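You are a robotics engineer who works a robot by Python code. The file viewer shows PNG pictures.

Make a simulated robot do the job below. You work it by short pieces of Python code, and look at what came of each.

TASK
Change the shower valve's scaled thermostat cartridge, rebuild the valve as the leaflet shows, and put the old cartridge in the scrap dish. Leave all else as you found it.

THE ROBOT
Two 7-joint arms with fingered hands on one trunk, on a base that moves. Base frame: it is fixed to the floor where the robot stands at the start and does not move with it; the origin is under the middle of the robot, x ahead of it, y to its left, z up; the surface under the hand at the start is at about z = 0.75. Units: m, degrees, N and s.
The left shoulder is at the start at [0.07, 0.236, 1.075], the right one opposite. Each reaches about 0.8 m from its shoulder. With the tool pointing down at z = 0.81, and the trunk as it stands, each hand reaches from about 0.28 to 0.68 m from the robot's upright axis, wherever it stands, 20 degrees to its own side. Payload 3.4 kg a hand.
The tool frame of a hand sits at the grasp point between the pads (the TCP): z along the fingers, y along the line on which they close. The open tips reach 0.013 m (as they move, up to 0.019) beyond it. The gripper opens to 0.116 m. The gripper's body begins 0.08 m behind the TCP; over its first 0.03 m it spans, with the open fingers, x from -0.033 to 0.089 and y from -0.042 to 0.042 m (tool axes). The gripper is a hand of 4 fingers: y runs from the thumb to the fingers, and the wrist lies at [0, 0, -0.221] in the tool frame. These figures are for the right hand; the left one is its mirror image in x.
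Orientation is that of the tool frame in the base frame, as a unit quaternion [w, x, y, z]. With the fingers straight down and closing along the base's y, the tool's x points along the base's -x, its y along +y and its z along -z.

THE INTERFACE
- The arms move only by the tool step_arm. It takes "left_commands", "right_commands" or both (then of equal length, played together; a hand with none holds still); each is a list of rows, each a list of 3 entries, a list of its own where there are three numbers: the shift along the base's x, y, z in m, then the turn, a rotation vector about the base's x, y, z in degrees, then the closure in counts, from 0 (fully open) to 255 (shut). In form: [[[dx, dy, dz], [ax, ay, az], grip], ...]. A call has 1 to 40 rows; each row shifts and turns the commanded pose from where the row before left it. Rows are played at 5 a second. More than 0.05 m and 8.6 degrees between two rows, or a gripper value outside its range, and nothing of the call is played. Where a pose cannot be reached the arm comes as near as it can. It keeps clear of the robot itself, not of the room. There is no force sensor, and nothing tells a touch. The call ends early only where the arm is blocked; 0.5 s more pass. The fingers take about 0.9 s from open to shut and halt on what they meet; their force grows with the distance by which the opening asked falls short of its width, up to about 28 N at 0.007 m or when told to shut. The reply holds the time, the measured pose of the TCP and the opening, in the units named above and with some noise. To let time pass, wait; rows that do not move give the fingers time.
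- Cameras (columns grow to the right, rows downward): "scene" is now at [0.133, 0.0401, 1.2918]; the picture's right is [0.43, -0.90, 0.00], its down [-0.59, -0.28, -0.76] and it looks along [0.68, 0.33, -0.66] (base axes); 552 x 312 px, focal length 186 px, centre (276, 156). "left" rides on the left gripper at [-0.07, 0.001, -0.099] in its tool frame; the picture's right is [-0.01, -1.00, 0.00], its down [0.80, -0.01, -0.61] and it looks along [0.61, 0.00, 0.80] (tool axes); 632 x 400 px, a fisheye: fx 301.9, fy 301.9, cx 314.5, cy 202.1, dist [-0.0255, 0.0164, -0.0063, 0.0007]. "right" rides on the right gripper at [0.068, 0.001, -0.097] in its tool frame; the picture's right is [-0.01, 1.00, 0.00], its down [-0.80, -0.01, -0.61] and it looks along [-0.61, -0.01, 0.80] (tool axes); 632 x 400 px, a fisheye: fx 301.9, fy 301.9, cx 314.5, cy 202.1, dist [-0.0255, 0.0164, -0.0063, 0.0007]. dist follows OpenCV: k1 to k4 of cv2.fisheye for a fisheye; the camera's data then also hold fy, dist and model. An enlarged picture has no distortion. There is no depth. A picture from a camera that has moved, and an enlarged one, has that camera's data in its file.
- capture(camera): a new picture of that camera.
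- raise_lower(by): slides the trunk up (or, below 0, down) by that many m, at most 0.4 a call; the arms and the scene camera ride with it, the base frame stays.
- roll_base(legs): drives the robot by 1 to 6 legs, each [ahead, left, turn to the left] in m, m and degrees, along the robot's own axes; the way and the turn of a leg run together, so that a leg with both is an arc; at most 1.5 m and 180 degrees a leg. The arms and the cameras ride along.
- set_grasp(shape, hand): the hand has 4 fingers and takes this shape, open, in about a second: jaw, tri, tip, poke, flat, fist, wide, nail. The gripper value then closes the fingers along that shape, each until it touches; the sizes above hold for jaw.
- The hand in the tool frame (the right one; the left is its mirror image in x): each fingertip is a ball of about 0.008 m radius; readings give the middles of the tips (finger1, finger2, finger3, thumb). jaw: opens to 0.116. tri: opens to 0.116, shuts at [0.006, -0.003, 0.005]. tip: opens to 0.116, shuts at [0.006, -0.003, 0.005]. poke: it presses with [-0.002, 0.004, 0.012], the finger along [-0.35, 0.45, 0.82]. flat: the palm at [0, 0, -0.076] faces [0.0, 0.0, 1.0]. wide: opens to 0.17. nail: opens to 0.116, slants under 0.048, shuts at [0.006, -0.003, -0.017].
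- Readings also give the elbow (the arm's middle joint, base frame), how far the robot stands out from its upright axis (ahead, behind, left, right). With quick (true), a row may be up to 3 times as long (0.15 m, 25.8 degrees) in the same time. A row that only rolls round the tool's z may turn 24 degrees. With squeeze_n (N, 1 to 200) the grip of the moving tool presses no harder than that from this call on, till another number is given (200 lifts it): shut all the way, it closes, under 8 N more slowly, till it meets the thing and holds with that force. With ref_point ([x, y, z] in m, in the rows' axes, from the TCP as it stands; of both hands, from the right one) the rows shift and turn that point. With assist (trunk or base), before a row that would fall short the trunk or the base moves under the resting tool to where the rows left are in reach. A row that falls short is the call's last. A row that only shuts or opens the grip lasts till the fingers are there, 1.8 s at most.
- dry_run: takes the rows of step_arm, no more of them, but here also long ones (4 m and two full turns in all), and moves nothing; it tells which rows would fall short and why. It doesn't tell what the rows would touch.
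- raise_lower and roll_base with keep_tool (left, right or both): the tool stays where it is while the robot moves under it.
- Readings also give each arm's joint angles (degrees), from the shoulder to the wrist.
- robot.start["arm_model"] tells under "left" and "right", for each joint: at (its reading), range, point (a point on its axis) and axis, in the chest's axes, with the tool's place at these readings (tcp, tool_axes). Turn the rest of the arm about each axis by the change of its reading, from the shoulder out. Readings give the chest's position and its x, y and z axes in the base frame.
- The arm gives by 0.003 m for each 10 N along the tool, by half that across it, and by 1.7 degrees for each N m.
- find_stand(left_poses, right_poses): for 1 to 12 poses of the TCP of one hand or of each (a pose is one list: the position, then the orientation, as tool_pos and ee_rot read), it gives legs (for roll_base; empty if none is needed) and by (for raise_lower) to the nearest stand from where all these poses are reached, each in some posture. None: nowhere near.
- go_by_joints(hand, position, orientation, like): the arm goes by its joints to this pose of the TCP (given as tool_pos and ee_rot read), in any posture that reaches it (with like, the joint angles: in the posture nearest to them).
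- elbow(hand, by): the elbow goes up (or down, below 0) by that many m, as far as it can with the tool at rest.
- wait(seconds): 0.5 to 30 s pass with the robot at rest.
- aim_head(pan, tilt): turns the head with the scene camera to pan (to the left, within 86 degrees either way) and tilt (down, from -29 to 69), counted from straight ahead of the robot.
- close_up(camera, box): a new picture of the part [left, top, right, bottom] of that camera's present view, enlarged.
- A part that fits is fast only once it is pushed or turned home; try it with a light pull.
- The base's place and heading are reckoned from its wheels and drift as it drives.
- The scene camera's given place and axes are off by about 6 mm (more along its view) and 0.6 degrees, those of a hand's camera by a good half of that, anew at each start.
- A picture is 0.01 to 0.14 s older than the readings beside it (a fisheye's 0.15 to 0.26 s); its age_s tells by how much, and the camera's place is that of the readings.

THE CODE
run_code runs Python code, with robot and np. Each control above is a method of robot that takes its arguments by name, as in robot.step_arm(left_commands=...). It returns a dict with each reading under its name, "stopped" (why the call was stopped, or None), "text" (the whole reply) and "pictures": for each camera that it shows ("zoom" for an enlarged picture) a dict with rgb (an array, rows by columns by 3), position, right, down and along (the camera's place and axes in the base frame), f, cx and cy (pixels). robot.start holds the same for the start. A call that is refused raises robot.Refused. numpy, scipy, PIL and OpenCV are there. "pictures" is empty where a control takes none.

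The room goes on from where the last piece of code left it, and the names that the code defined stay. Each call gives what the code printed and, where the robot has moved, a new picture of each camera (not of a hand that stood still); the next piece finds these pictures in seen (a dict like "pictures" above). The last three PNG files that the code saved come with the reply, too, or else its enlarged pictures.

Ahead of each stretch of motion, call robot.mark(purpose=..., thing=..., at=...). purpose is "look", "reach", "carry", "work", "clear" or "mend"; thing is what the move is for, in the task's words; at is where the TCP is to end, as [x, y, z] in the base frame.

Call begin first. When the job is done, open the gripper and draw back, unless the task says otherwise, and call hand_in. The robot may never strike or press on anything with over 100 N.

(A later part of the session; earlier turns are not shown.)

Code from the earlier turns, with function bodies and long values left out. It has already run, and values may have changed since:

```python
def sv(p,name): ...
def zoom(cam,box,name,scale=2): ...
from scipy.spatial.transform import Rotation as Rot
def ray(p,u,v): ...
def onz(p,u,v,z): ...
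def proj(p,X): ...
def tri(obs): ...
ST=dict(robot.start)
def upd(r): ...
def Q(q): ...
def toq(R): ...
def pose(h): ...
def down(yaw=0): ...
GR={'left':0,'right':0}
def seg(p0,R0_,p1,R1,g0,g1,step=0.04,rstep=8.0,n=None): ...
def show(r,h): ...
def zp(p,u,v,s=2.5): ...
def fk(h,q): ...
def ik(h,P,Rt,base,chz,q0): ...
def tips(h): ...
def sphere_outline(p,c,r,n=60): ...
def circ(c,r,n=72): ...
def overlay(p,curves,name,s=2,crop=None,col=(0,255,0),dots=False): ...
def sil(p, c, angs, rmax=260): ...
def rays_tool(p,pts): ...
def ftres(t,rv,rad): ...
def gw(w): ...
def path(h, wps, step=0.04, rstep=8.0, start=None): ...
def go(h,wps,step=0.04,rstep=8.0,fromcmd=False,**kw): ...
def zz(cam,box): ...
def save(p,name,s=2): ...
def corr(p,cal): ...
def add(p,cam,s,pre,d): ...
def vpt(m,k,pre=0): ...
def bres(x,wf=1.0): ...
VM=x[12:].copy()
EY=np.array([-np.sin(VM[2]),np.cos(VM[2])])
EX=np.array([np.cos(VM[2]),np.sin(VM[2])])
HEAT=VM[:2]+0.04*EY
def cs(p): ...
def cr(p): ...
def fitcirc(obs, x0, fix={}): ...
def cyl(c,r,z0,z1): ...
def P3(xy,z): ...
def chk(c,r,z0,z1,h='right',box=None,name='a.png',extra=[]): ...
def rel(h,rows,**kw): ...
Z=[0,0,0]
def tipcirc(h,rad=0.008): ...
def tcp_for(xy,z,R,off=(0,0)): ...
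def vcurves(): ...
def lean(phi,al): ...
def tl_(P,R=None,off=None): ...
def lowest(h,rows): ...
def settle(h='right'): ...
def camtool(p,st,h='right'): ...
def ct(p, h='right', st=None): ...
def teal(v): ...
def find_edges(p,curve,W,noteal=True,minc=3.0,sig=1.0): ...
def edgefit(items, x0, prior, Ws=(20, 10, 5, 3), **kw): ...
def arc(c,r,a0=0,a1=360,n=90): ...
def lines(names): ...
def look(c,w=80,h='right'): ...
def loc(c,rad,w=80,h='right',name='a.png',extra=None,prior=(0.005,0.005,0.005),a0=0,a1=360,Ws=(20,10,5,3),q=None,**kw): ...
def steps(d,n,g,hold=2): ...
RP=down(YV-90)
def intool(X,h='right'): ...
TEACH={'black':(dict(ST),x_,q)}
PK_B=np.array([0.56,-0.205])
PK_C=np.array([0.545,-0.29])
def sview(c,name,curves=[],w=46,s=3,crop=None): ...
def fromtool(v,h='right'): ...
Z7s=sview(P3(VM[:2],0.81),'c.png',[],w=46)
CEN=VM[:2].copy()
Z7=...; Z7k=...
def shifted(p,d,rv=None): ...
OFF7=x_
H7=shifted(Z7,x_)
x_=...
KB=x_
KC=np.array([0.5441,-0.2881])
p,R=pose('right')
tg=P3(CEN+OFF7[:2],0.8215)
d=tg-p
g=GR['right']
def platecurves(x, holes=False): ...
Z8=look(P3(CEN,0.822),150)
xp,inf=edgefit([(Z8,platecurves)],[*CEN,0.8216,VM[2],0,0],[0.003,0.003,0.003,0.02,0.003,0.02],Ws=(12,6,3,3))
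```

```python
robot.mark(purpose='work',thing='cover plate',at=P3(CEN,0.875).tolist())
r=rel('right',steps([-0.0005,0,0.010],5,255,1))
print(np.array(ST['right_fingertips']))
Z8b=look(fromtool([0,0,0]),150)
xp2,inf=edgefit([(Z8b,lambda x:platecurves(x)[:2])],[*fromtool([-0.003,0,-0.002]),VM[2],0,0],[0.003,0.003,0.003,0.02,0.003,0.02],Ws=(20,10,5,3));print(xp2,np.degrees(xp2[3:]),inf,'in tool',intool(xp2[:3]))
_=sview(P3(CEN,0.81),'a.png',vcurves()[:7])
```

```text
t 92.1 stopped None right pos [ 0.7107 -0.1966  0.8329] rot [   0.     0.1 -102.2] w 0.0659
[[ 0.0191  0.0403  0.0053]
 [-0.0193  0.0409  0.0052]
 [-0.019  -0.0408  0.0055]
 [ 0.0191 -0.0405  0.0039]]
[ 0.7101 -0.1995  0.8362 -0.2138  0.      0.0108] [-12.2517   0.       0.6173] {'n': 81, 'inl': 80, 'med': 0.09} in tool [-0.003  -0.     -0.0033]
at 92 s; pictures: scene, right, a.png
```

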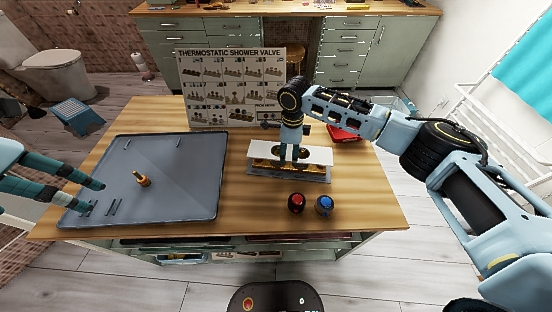

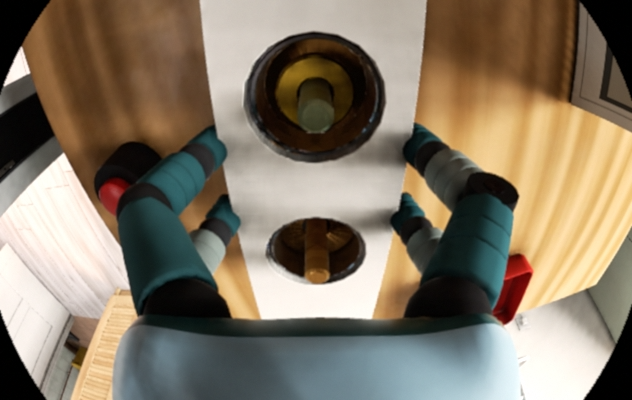

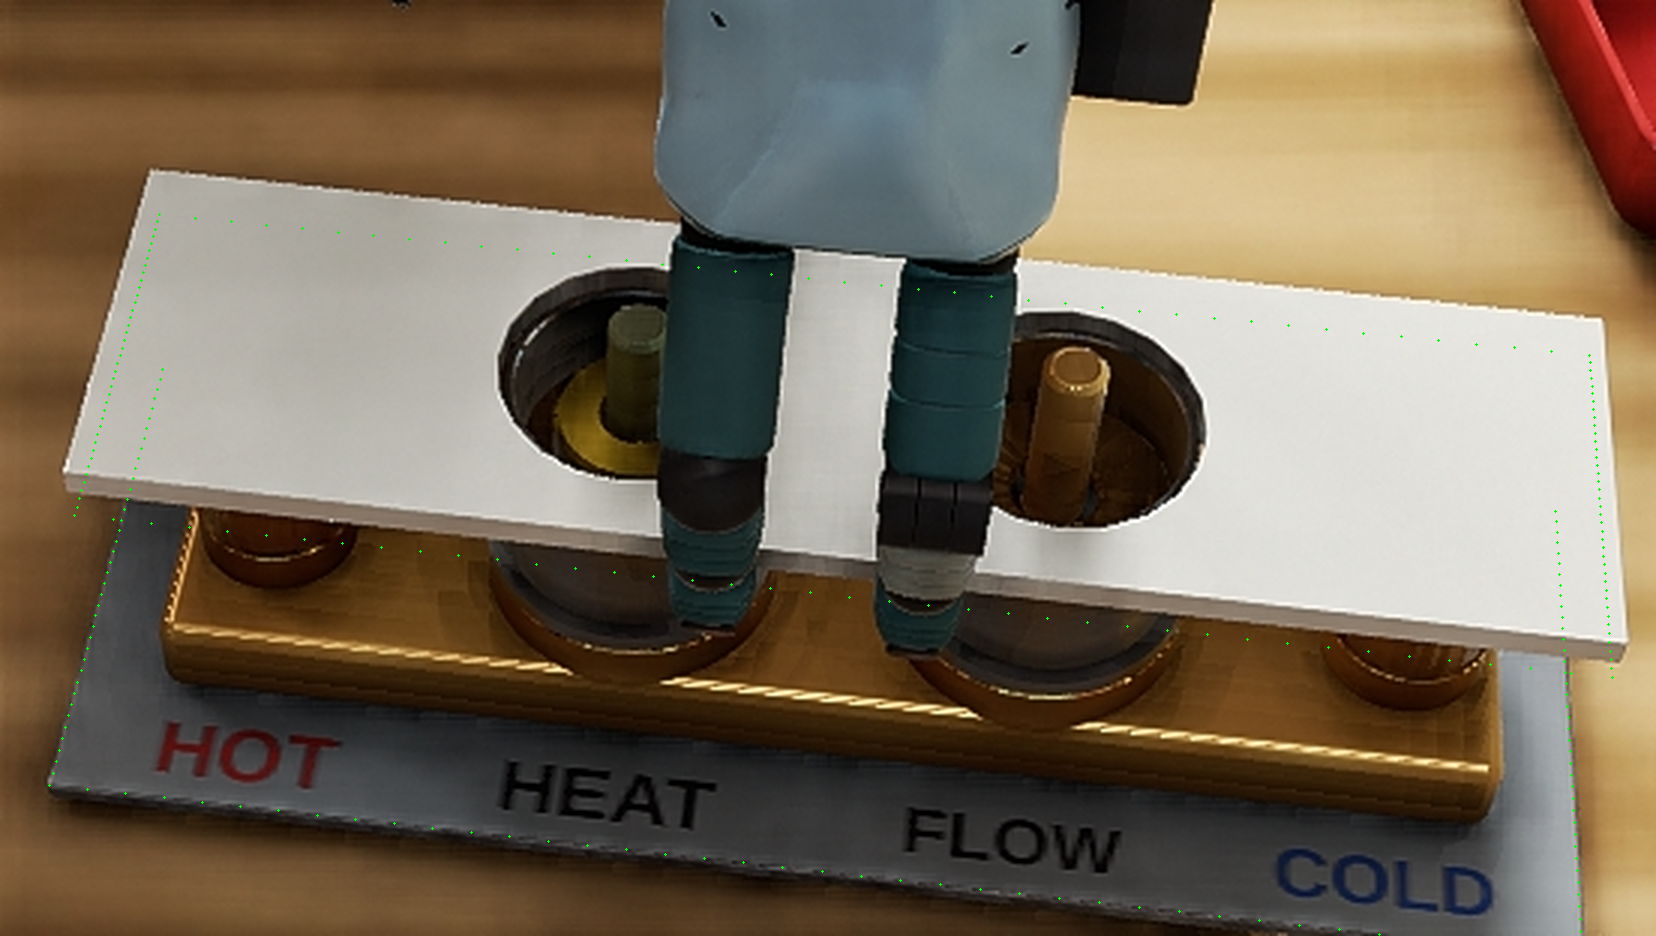

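```python
PKP=(KB+KC)/2;YP=np.degrees(np.arctan2(*(KB-KC)[::-1]))-90;print(PKP,YP);RPk=down(YP-90)
robot.mark(purpose='carry',thing='cover plate',at=P3(PKP,0.785).tolist())
p,R=pose('right');c=PKP+0.003*EY
r=go('right',[(p+[0,0,0.022],RP,None,2),(p+[0,0,0.04],RP,None,1),([0.62,-0.222,0.872],RPk,None,3),([0.565,-0.24,0.845],RPk,None,2),(P3(c,0.822),RPk,None,2),(P3(c,0.808),RPk,None,2),(P3(c,0.808),RPk,None,2)],squeeze_n=8)
print(np.array(ST['right_fingertips']))
def plate2(x,rh=0.025):
    R=Rot.from_euler('z',x[3])*Rot.from_rotvec([x[5],x[4],0])
    return platecurves(x)[:2]+[R.apply(arc([0,0.04,0],rh,0,360))+x[:3],R.apply(arc([0,-0.04,0],rh,0,360))+x[:3]]
Z9=look(fromtool([0,0,0]),150)
xp2,inf=edgefit([(Z9,lambda x:plate2(x,x[6]))],[*fromtool([-0.003,0,-0.003]),np.radians(YP),0,0.01,0.025],[0.003,0.003,0.003,0.02,0.003,0.02,0.001],Ws=(12,6,4,3));print(xp2,np.degrees(xp2[3:6]),inf,'in tool',intool(xp2[:3]))
overlay(Z9,plate2(xp2,xp2[6])+[arc(P3(KB,0.7908),0.016),arc(P3(KC,0.7908),0.016)],'a.png',2,dots=True)
```

```text
[ 0.5523 -0.2461] -11.080147543239008
t 94.9 stopped None right pos [ 0.5518 -0.2434  0.8088] rot [   0.3    0.1 -100.9] w 0.0674
   err mm [-1.1 -0.2  0.8] rows 14 chest [0.1852, -0.1127, 1.1235]
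[[ 0.0191  0.0403  0.0053]
 [-0.0193  0.0409  0.0052]
 [-0.0189 -0.0426  0.0041]
 [ 0.0191 -0.0426  0.0049]]
[ 0.5513 -0.246   0.812  -0.1885  0.0102  0.0158  0.0259] [-10.8006   0.5852   0.905 ] {'n': 245, 'inl': 189, 'med': 0.44} in tool [-0.0026 -0.     -0.0032]
at 95 s; pictures: scene, right, a.png
```

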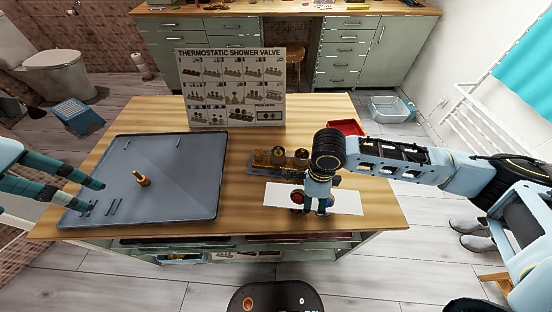

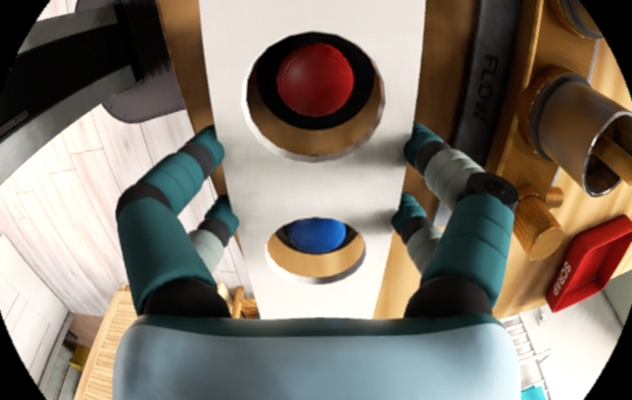

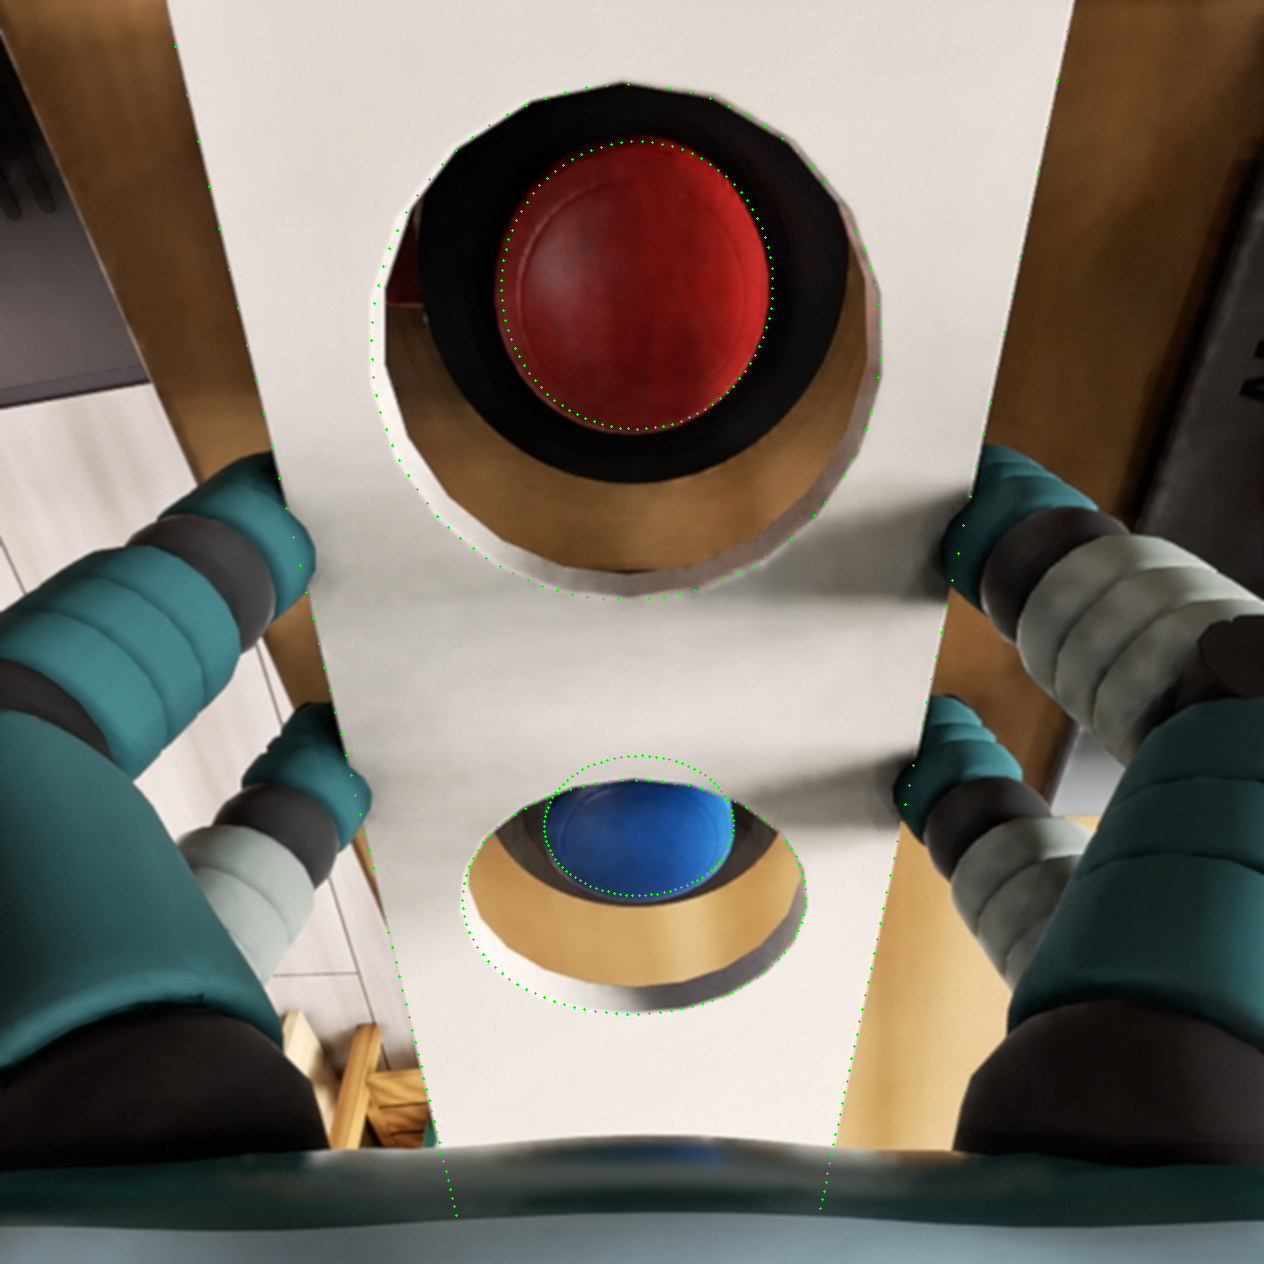

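```python
xk,inf=edgefit([(Z9,lambda x:[arc(x+[0,0,0.0065],0.016),arc(x,0.0265,200,340,40)])],P3(KB,0.7865),[0.004]*3,Ws=(8,5,3));print(xk,inf)
gap=xp2[2]-0.004-xk[2];print('gap',gap)
d=np.array([0.0005,0,-(gap+0.001)])
r=rel('right',steps(d*0.7,2,255,0)+steps(d*0.3,2,255,2))
Z9b=look(fromtool([0,0,0]),150)
xp3,inf=edgefit([(Z9b,lambda x:plate2(x,0.0259))],[*fromtool([-0.003,0,-0.003]),np.radians(YP),0.01,0.015],[0.003,0.003,0.003,0.02,0.01,0.02],Ws=(12,6,4,3));print(xp3,np.degrees(xp3[3:6]),inf,'in tool',intool(xp3[:3]))
overlay(Z9b,plate2(xp3,0.0259),'a.png',2,dots=True)
```

```text
[ 0.5598 -0.2041  0.7859] {'n': 87, 'inl': 75, 'med': 0.17}
gap 0.022073389559764456
t 96.2 stopped None right pos [ 0.5527 -0.2417  0.7855] rot [   0.3    0.1 -100.9] w 0.0673
[ 0.5522 -0.2443  0.7892 -0.1887  0.0092  0.0059] [-10.809    0.5282   0.3382] {'n': 233, 'inl': 188, 'med': 0.51} in tool [-0.0026  0.     -0.0037]
at 96 s; pictures: scene, right, a.png
```

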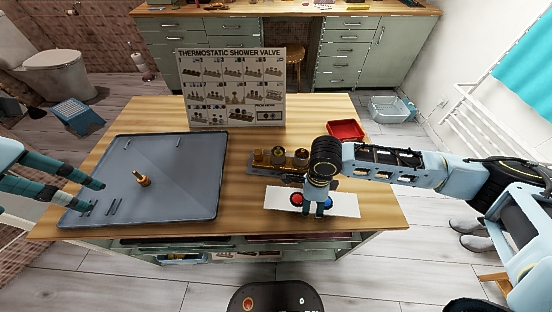

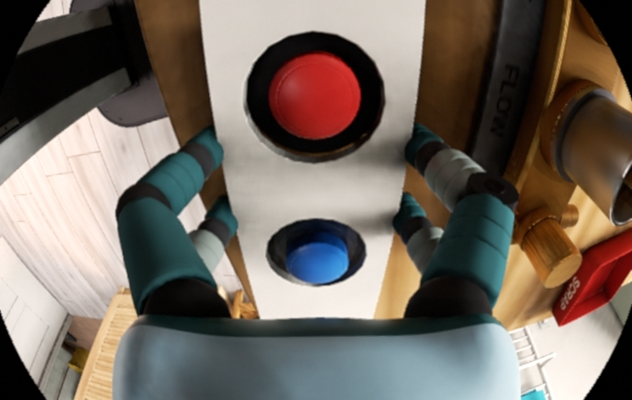

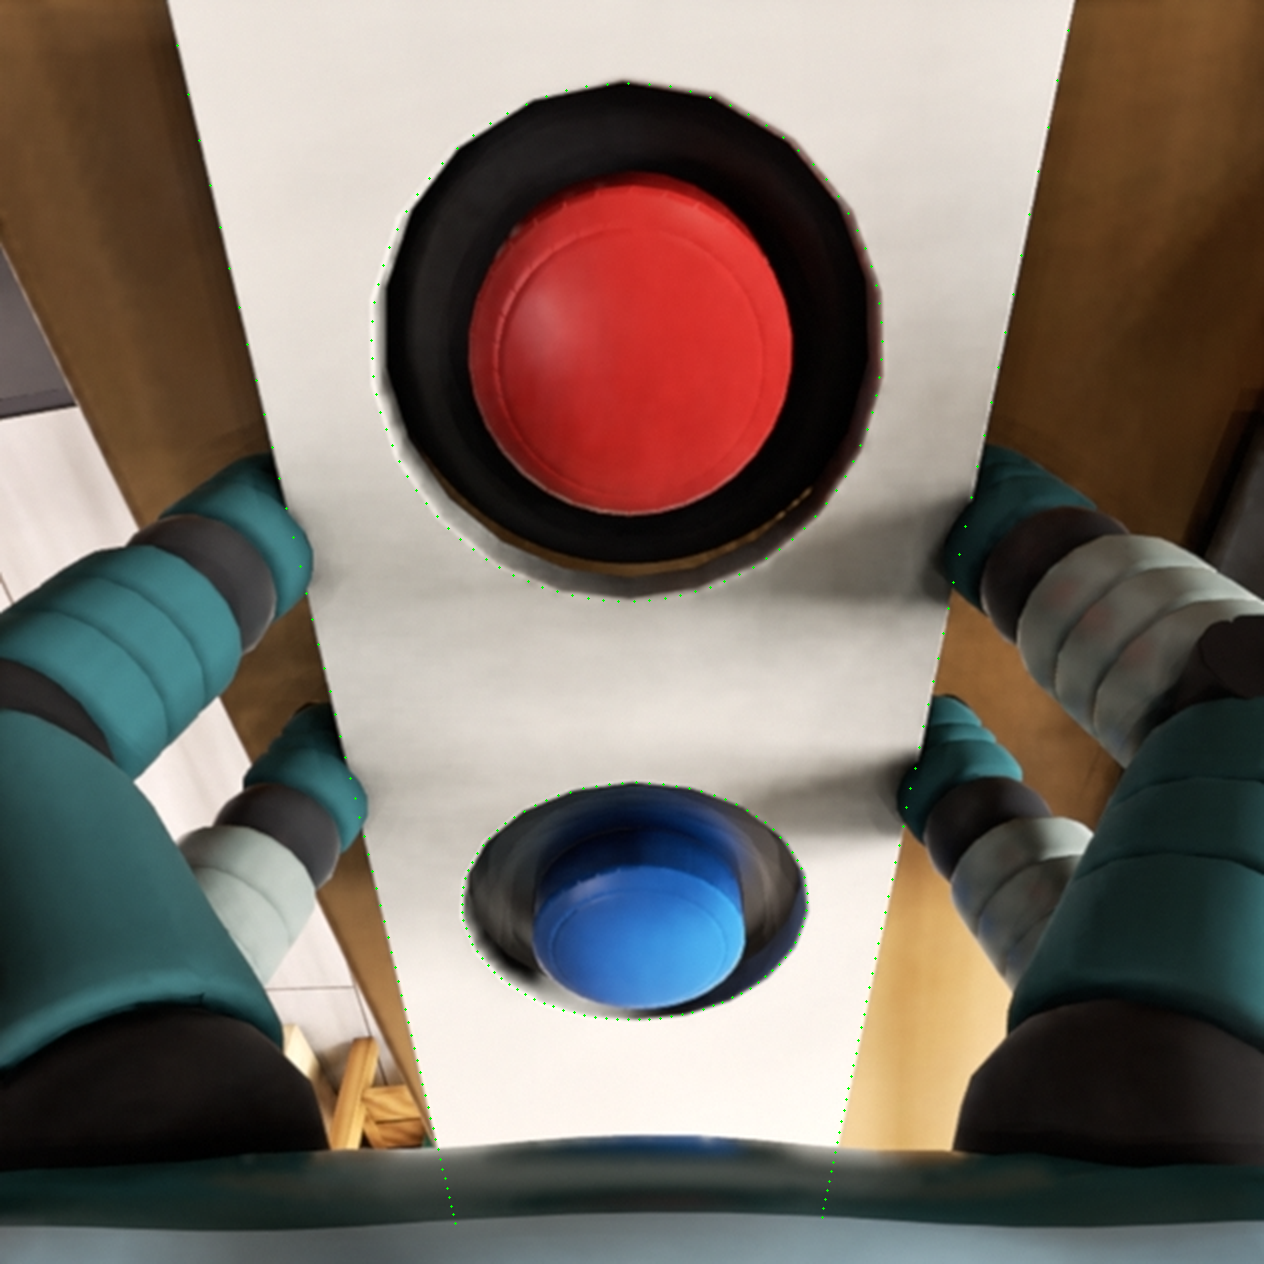

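```python
robot.mark(purpose='clear',thing='cover plate',at=P3(PKP,0.83).tolist())
r=rel('right',[[Z,Z,gw(0.098)]]);print(np.array(ST['right_fingertips']))
p,R=pose('right')
r=go('right',[(p+[0,0,0.04],RPk,None,2)])
Z10s=sview(P3(CEN,0.80),'c.png',[],w=46)
robot.mark(purpose='reach',thing='heat sleeve',at=P3(HEAT,0.822).tolist())
r=go('right',[([0.60,-0.218,0.872],RP,gw(0.08),2),([0.69,-0.175,0.882],RP,gw(0.052),3),(P3(HEAT,0.876),RP,None,1),(P3(HEAT,0.856),RP,None,2),(P3(HEAT,0.856),RP,None,2)])
x_,q=loc(P3(HEAT,0.83),0.0245,w=90,Ws=(15,8,4,3));print(tips('right').mean(0)-x_)
Z10k=sview(P3(PKP,0.785),'b.png',[],w=60)
```

```text
t 97.4 stopped None right pos [ 0.5538 -0.2419  0.7846] rot [   0.3    0.1 -100.9] w 0.0988
[[ 0.0186  0.057   0.0048]
 [-0.0183  0.0566  0.0046]
 [-0.0191 -0.057   0.0052]
 [ 0.0185 -0.0578  0.0049]]
t 98.4 stopped None right pos [ 0.5521 -0.2434  0.8238] rot [  -0.3   -0.4 -100.9] w 0.0989
   err mm [-1.7 -1.5 -0.8] rows 2 chest [0.1851, -0.1127, 1.1234]
t 100.6 stopped None right pos [ 0.7213 -0.1591  0.8562] rot [   0.1    0.3 -102.3] w 0.0517
   err mm [1.4 1.4 0.2] rows 10 chest [0.1864, -0.1113, 1.123]
loc [ 0.7192 -0.1617  0.8261] {'n': 63, 'inl': 42, 'med': 0.54}
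[0.0016 0.0027 0.0255]
at 101 s; pictures: scene, right, c.png, a.png, b.png
```

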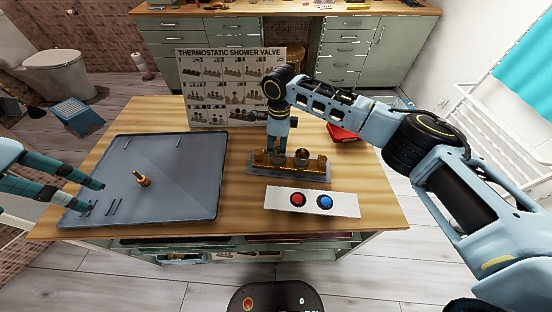

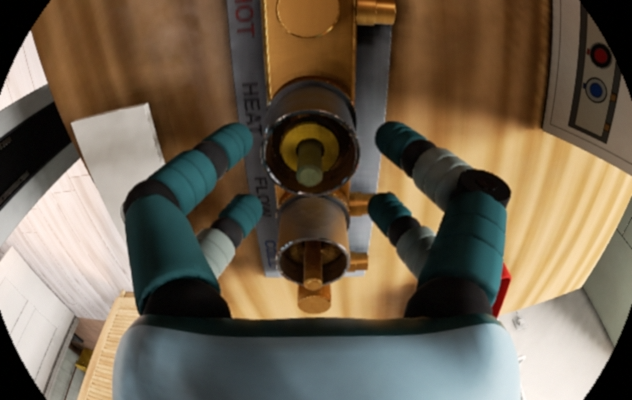

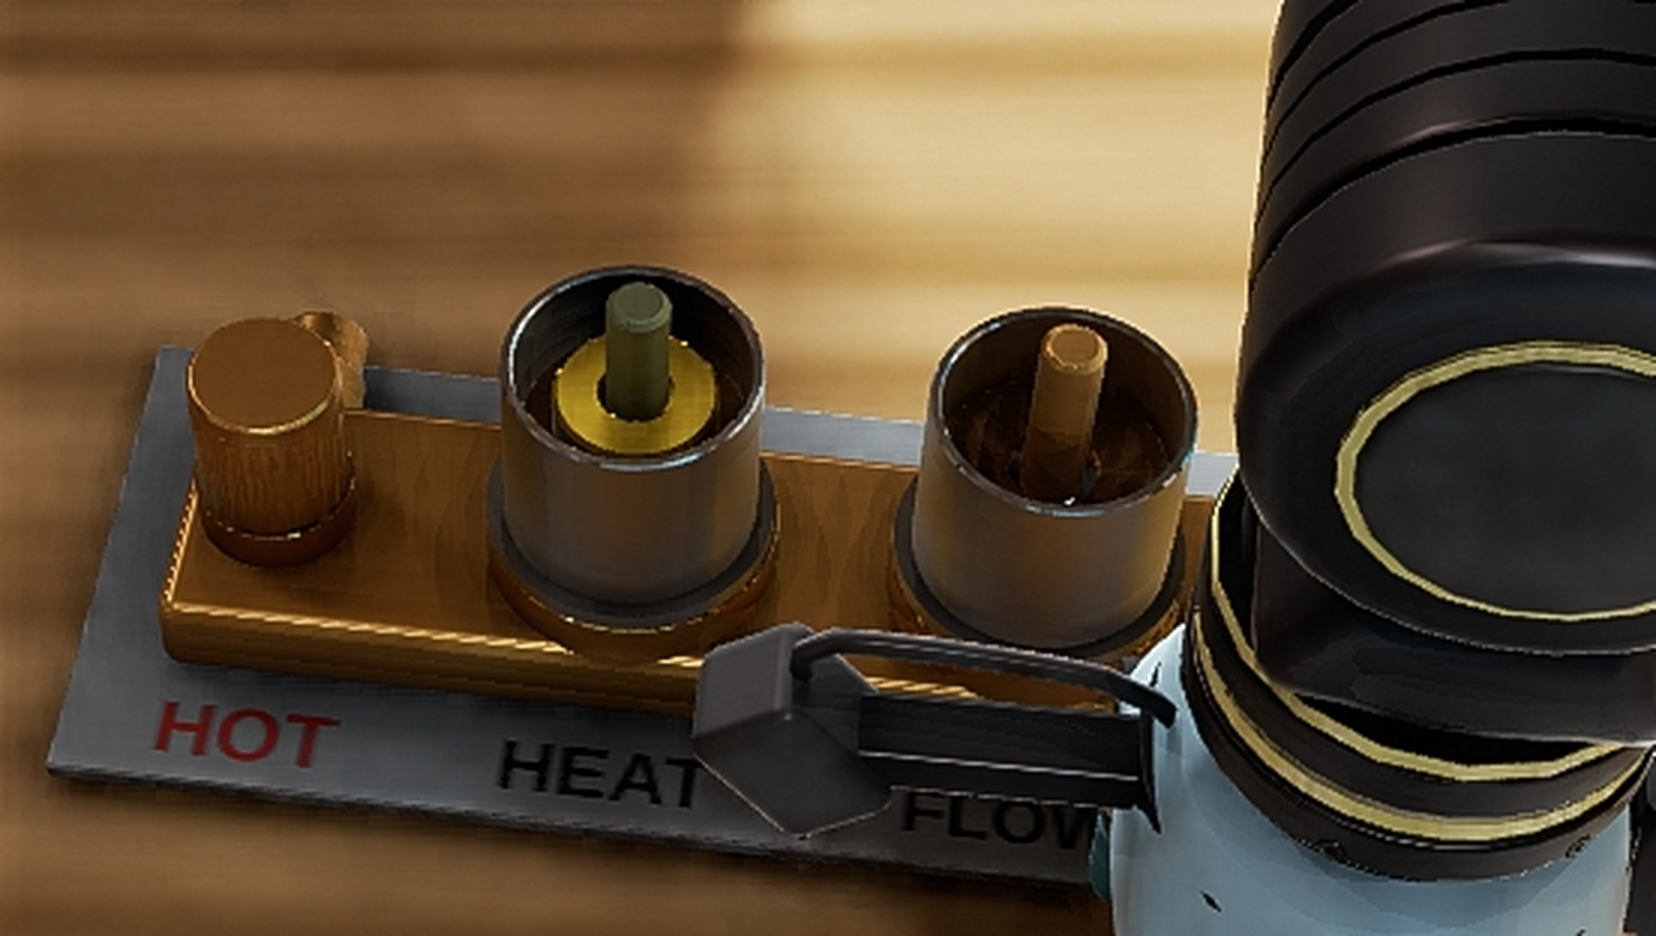

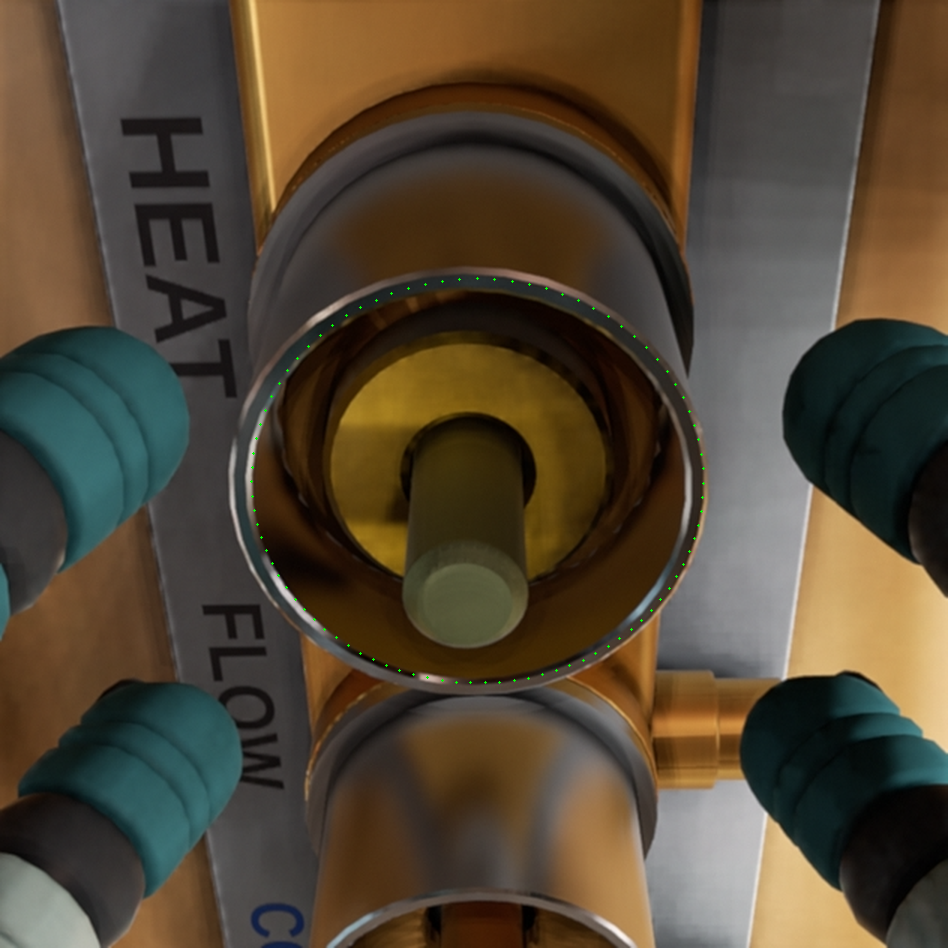

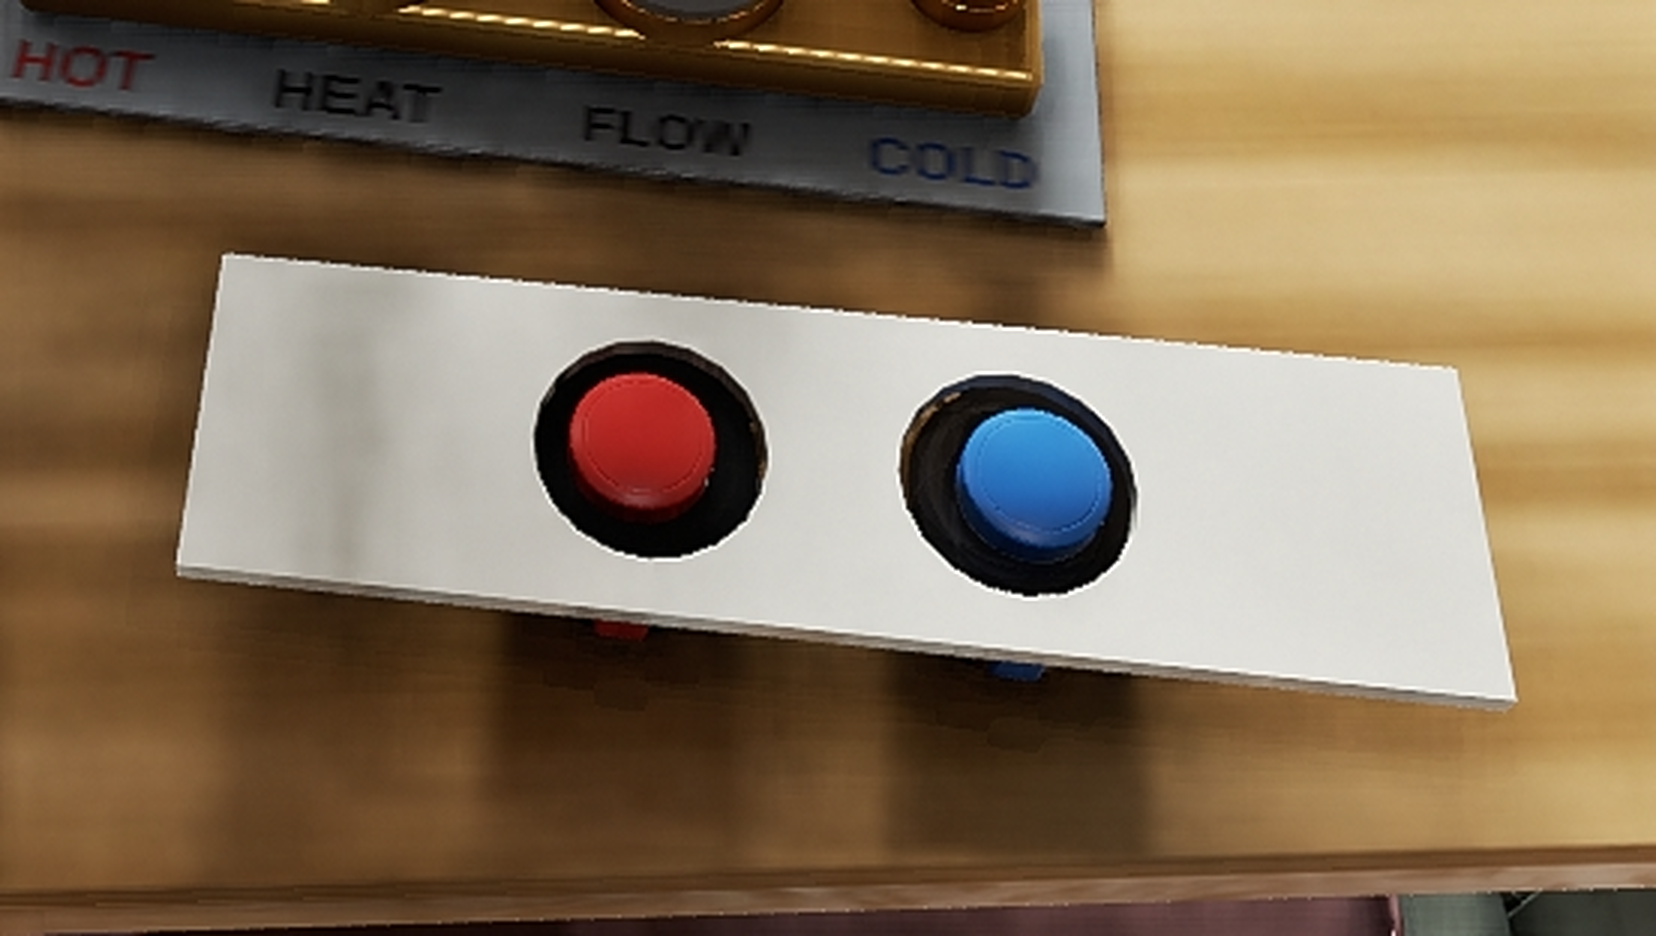

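```python
Z10=q
xs,rs=fitcirc([(q,1.5,[(229,478),(708,470),(470,267),(470,694)])],[0.72,-0.16,0.83,0.0248],fix={3:0.0248});print(xs,rs)
print(fitcirc([(q,1.5,[(404,592),(528,592),(466,648)])],[0.72,-0.16,0.847,0.006],fix={3:0.006}))
def basecurves(x):
    R=Rot.from_euler('z',x[3]);W,L=0.054,0.15
    return [R.apply(c)+x[:3] for c in (np.linspace([-W,-L,0],[-W,L,0],120)[2:-2],np.linspace([W,-L,0],[W,L,0],120)[2:-2])]
xb,inf=edgefit([(q,basecurves)],[*CEN,0.7528,VM[2]],[0.003,0.003,0.003,0.01],Ws=(15,8,4,3));print(xb,inf,np.dot(xb[:2]-CEN,EX),np.dot(xs[:2]-HEAT,EX))
d=xs[:3]+[0,0,-0.012]-tips('right').mean(0);print(d);g=GR['right']
r=rel('right',steps([d[0],d[1],d[2]+0.009],2,g,0)+steps([0,0,-0.009],2,g,1)+[[Z,Z,255],[Z,Z,255]],squeeze_n=10)
print(np.array(ST['right_fingertips']));tipcirc('right')
Z11=look(fromtool([0,0,-0.005]),110);save(Z11,'a.png',1.5);TEACH['sleeve']=(dict(ST),Z11)
```

```text
[ 0.7191 -0.1585  0.8322  0.0248] [ 0.05  0.05 -0.05 -0.04]
(array([ 0.7185, -0.1605,  0.8473,  0.006 ]), array([-0., -0., -0.]))
[ 0.71   -0.1993  0.7581 -0.2132] {'n': 90, 'inl': 86, 'med': 0.11} -0.001449635157865131 -0.0012295410123323676
[-0.0018  0.0005 -0.0314]
t 103.4 stopped None right pos [ 0.7203 -0.1601  0.824 ] rot [   0.1    0.3 -102.3] w 0.0335
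[[ 0.0188  0.0231  0.0037]
 [-0.019   0.0229  0.0037]
 [-0.0191 -0.025   0.004 ]
 [ 0.0192 -0.0239  0.0033]]
tips centre [ 0.7194 -0.1602] r 0.0224 res [ 0.2 -0.2  0.2 -0.2] z [0.8203 0.8202 0.82   0.8208]
at 103 s; pictures: scene, right, a.png
```

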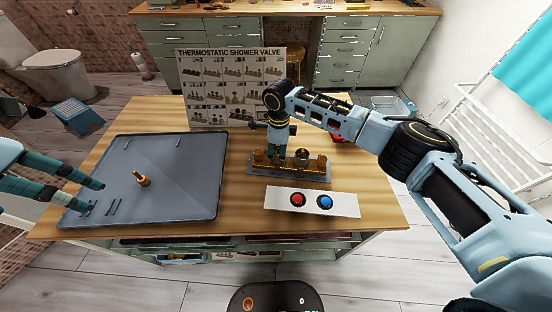

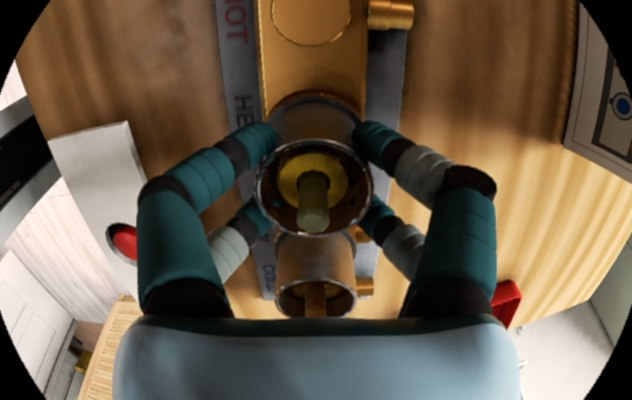

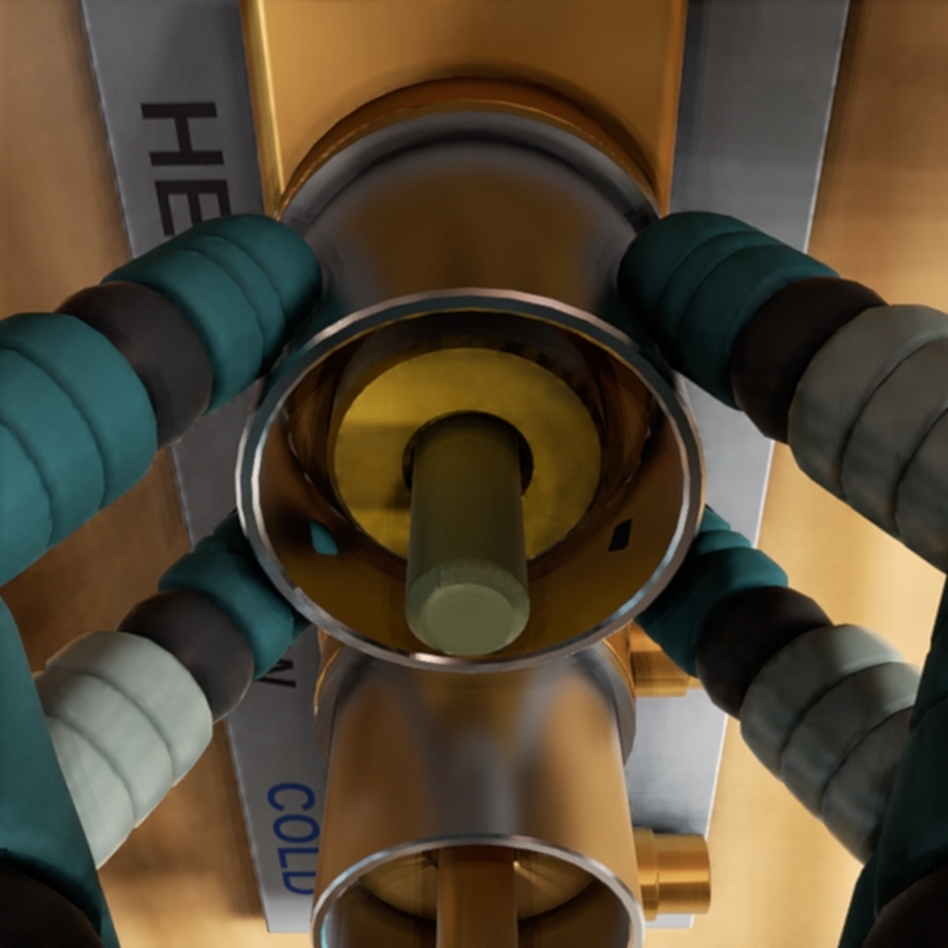

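```python
robot.mark(purpose='work',thing='heat sleeve',at=P3(HEAT,0.90).tolist())
r=rel('right',steps([-0.0007,0,0.008],4,255,1))
print(np.array(ST['right_fingertips']))
Z11b=look(fromtool([0,0,-0.005]),110);save(Z11b,'a.png',1.5)
_=sview(P3(HEAT,0.80),'b.png',[arc(P3(HEAT,0.783),0.0275)],w=30)
```

```text
t 104.7 stopped None right pos [ 0.7192 -0.1591  0.8321] rot [   0.3    0.3 -102.3] w 0.0317
[[ 0.0196  0.0202  0.0045]
 [-0.0194  0.0218  0.0046]
 [-0.019  -0.0223  0.0038]
 [ 0.0187 -0.0206  0.003 ]]
at 105 s; pictures: scene, right, a.png, b.png
```

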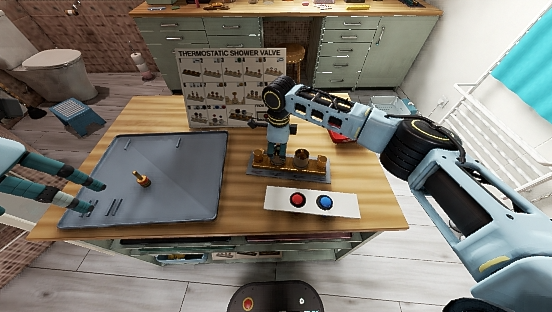

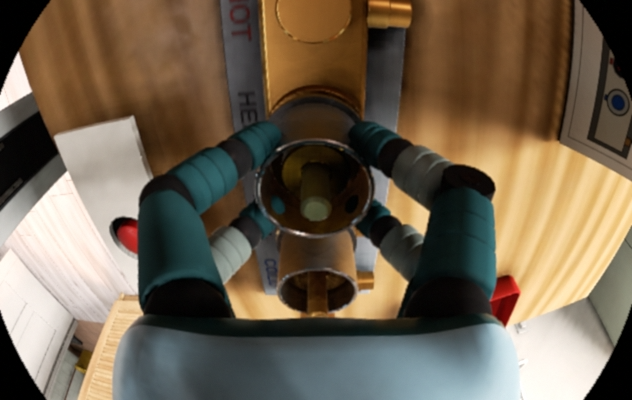

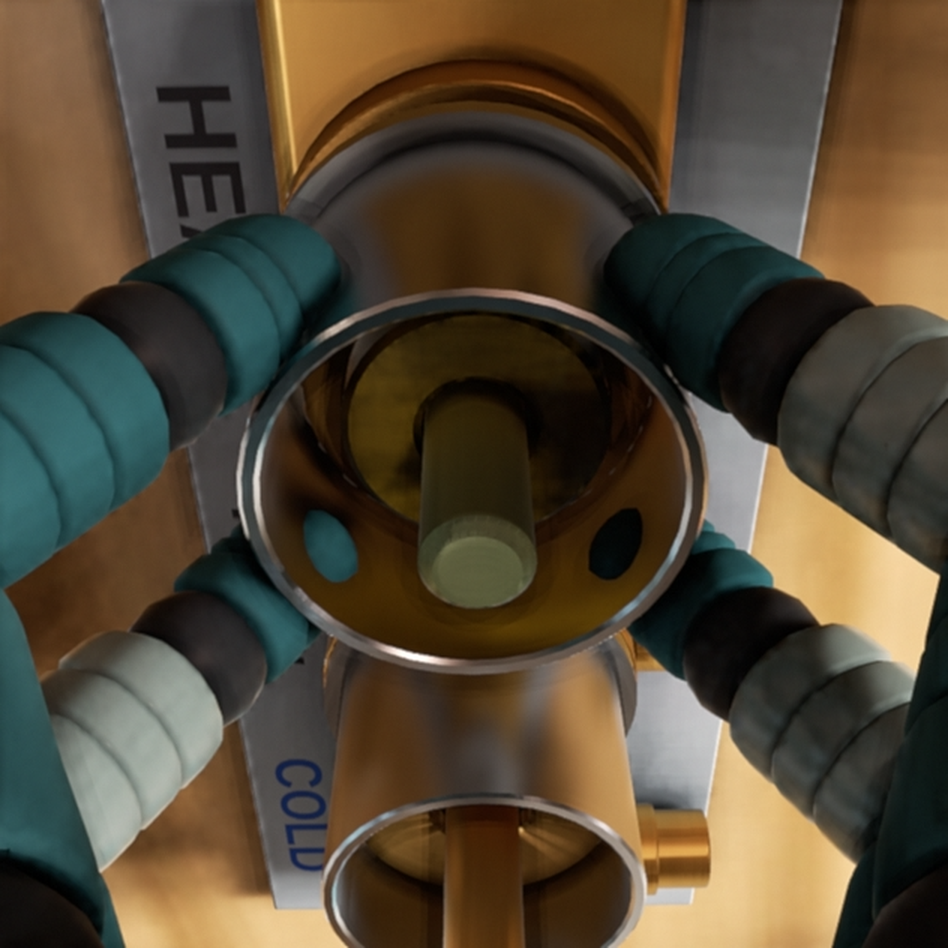

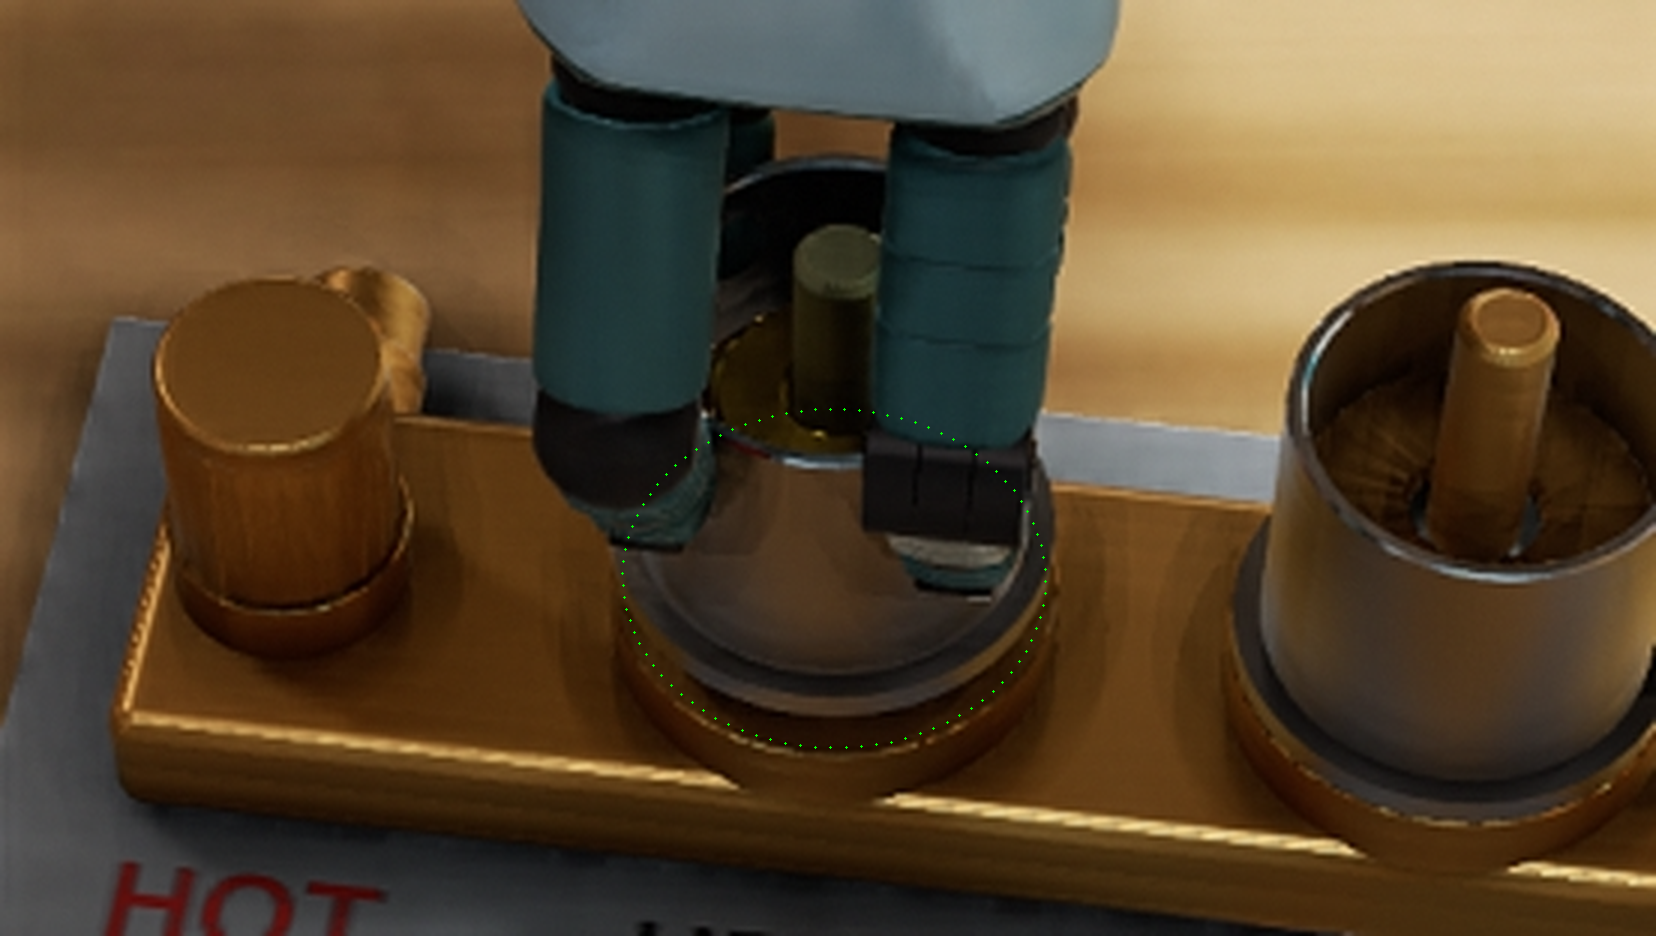

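```python
PK_S=np.array([0.70,-0.435])
robot.mark(purpose='carry',thing='heat sleeve',at=P3(PK_S,0.789).tolist())
p,R=pose('right')
r=go('right',[(p+[0,0,0.03],RP,None,3),(p+[0,0,0.072],RP,None,3),([0.712,-0.22,0.912],RP,None,2),([0.703,-0.38,0.895],RP,None,4),([0.70,-0.428,0.85],RP,None,2),(P3(PK_S,0.81),RP,None,2),(P3(PK_S,0.796),RP,None,2),(P3(PK_S,0.796),RP,None,1)],squeeze_n=5)
print(np.array(ST['right_fingertips']))
Z12=look(fromtool([0,0,-0.005]),110);save(Z12,'a.png',1.5)
Z12s=sview(P3(HEAT,0.81),'b.png',[],w=30)
```

```text
t 109.0 stopped None right pos [ 0.6999 -0.4348  0.7963] rot [  -0.3   -0.3 -102.5] w 0.0314
   err mm [-0.1  0.2  0.3] rows 19 chest [0.1859, -0.1119, 1.1288]
[[ 0.0185  0.0216  0.0046]
 [-0.0182  0.0233  0.0042]
 [-0.0193 -0.0232  0.0028]
 [ 0.0182 -0.0225  0.0043]]
at 109 s; pictures: scene, right, a.png, b.png
```

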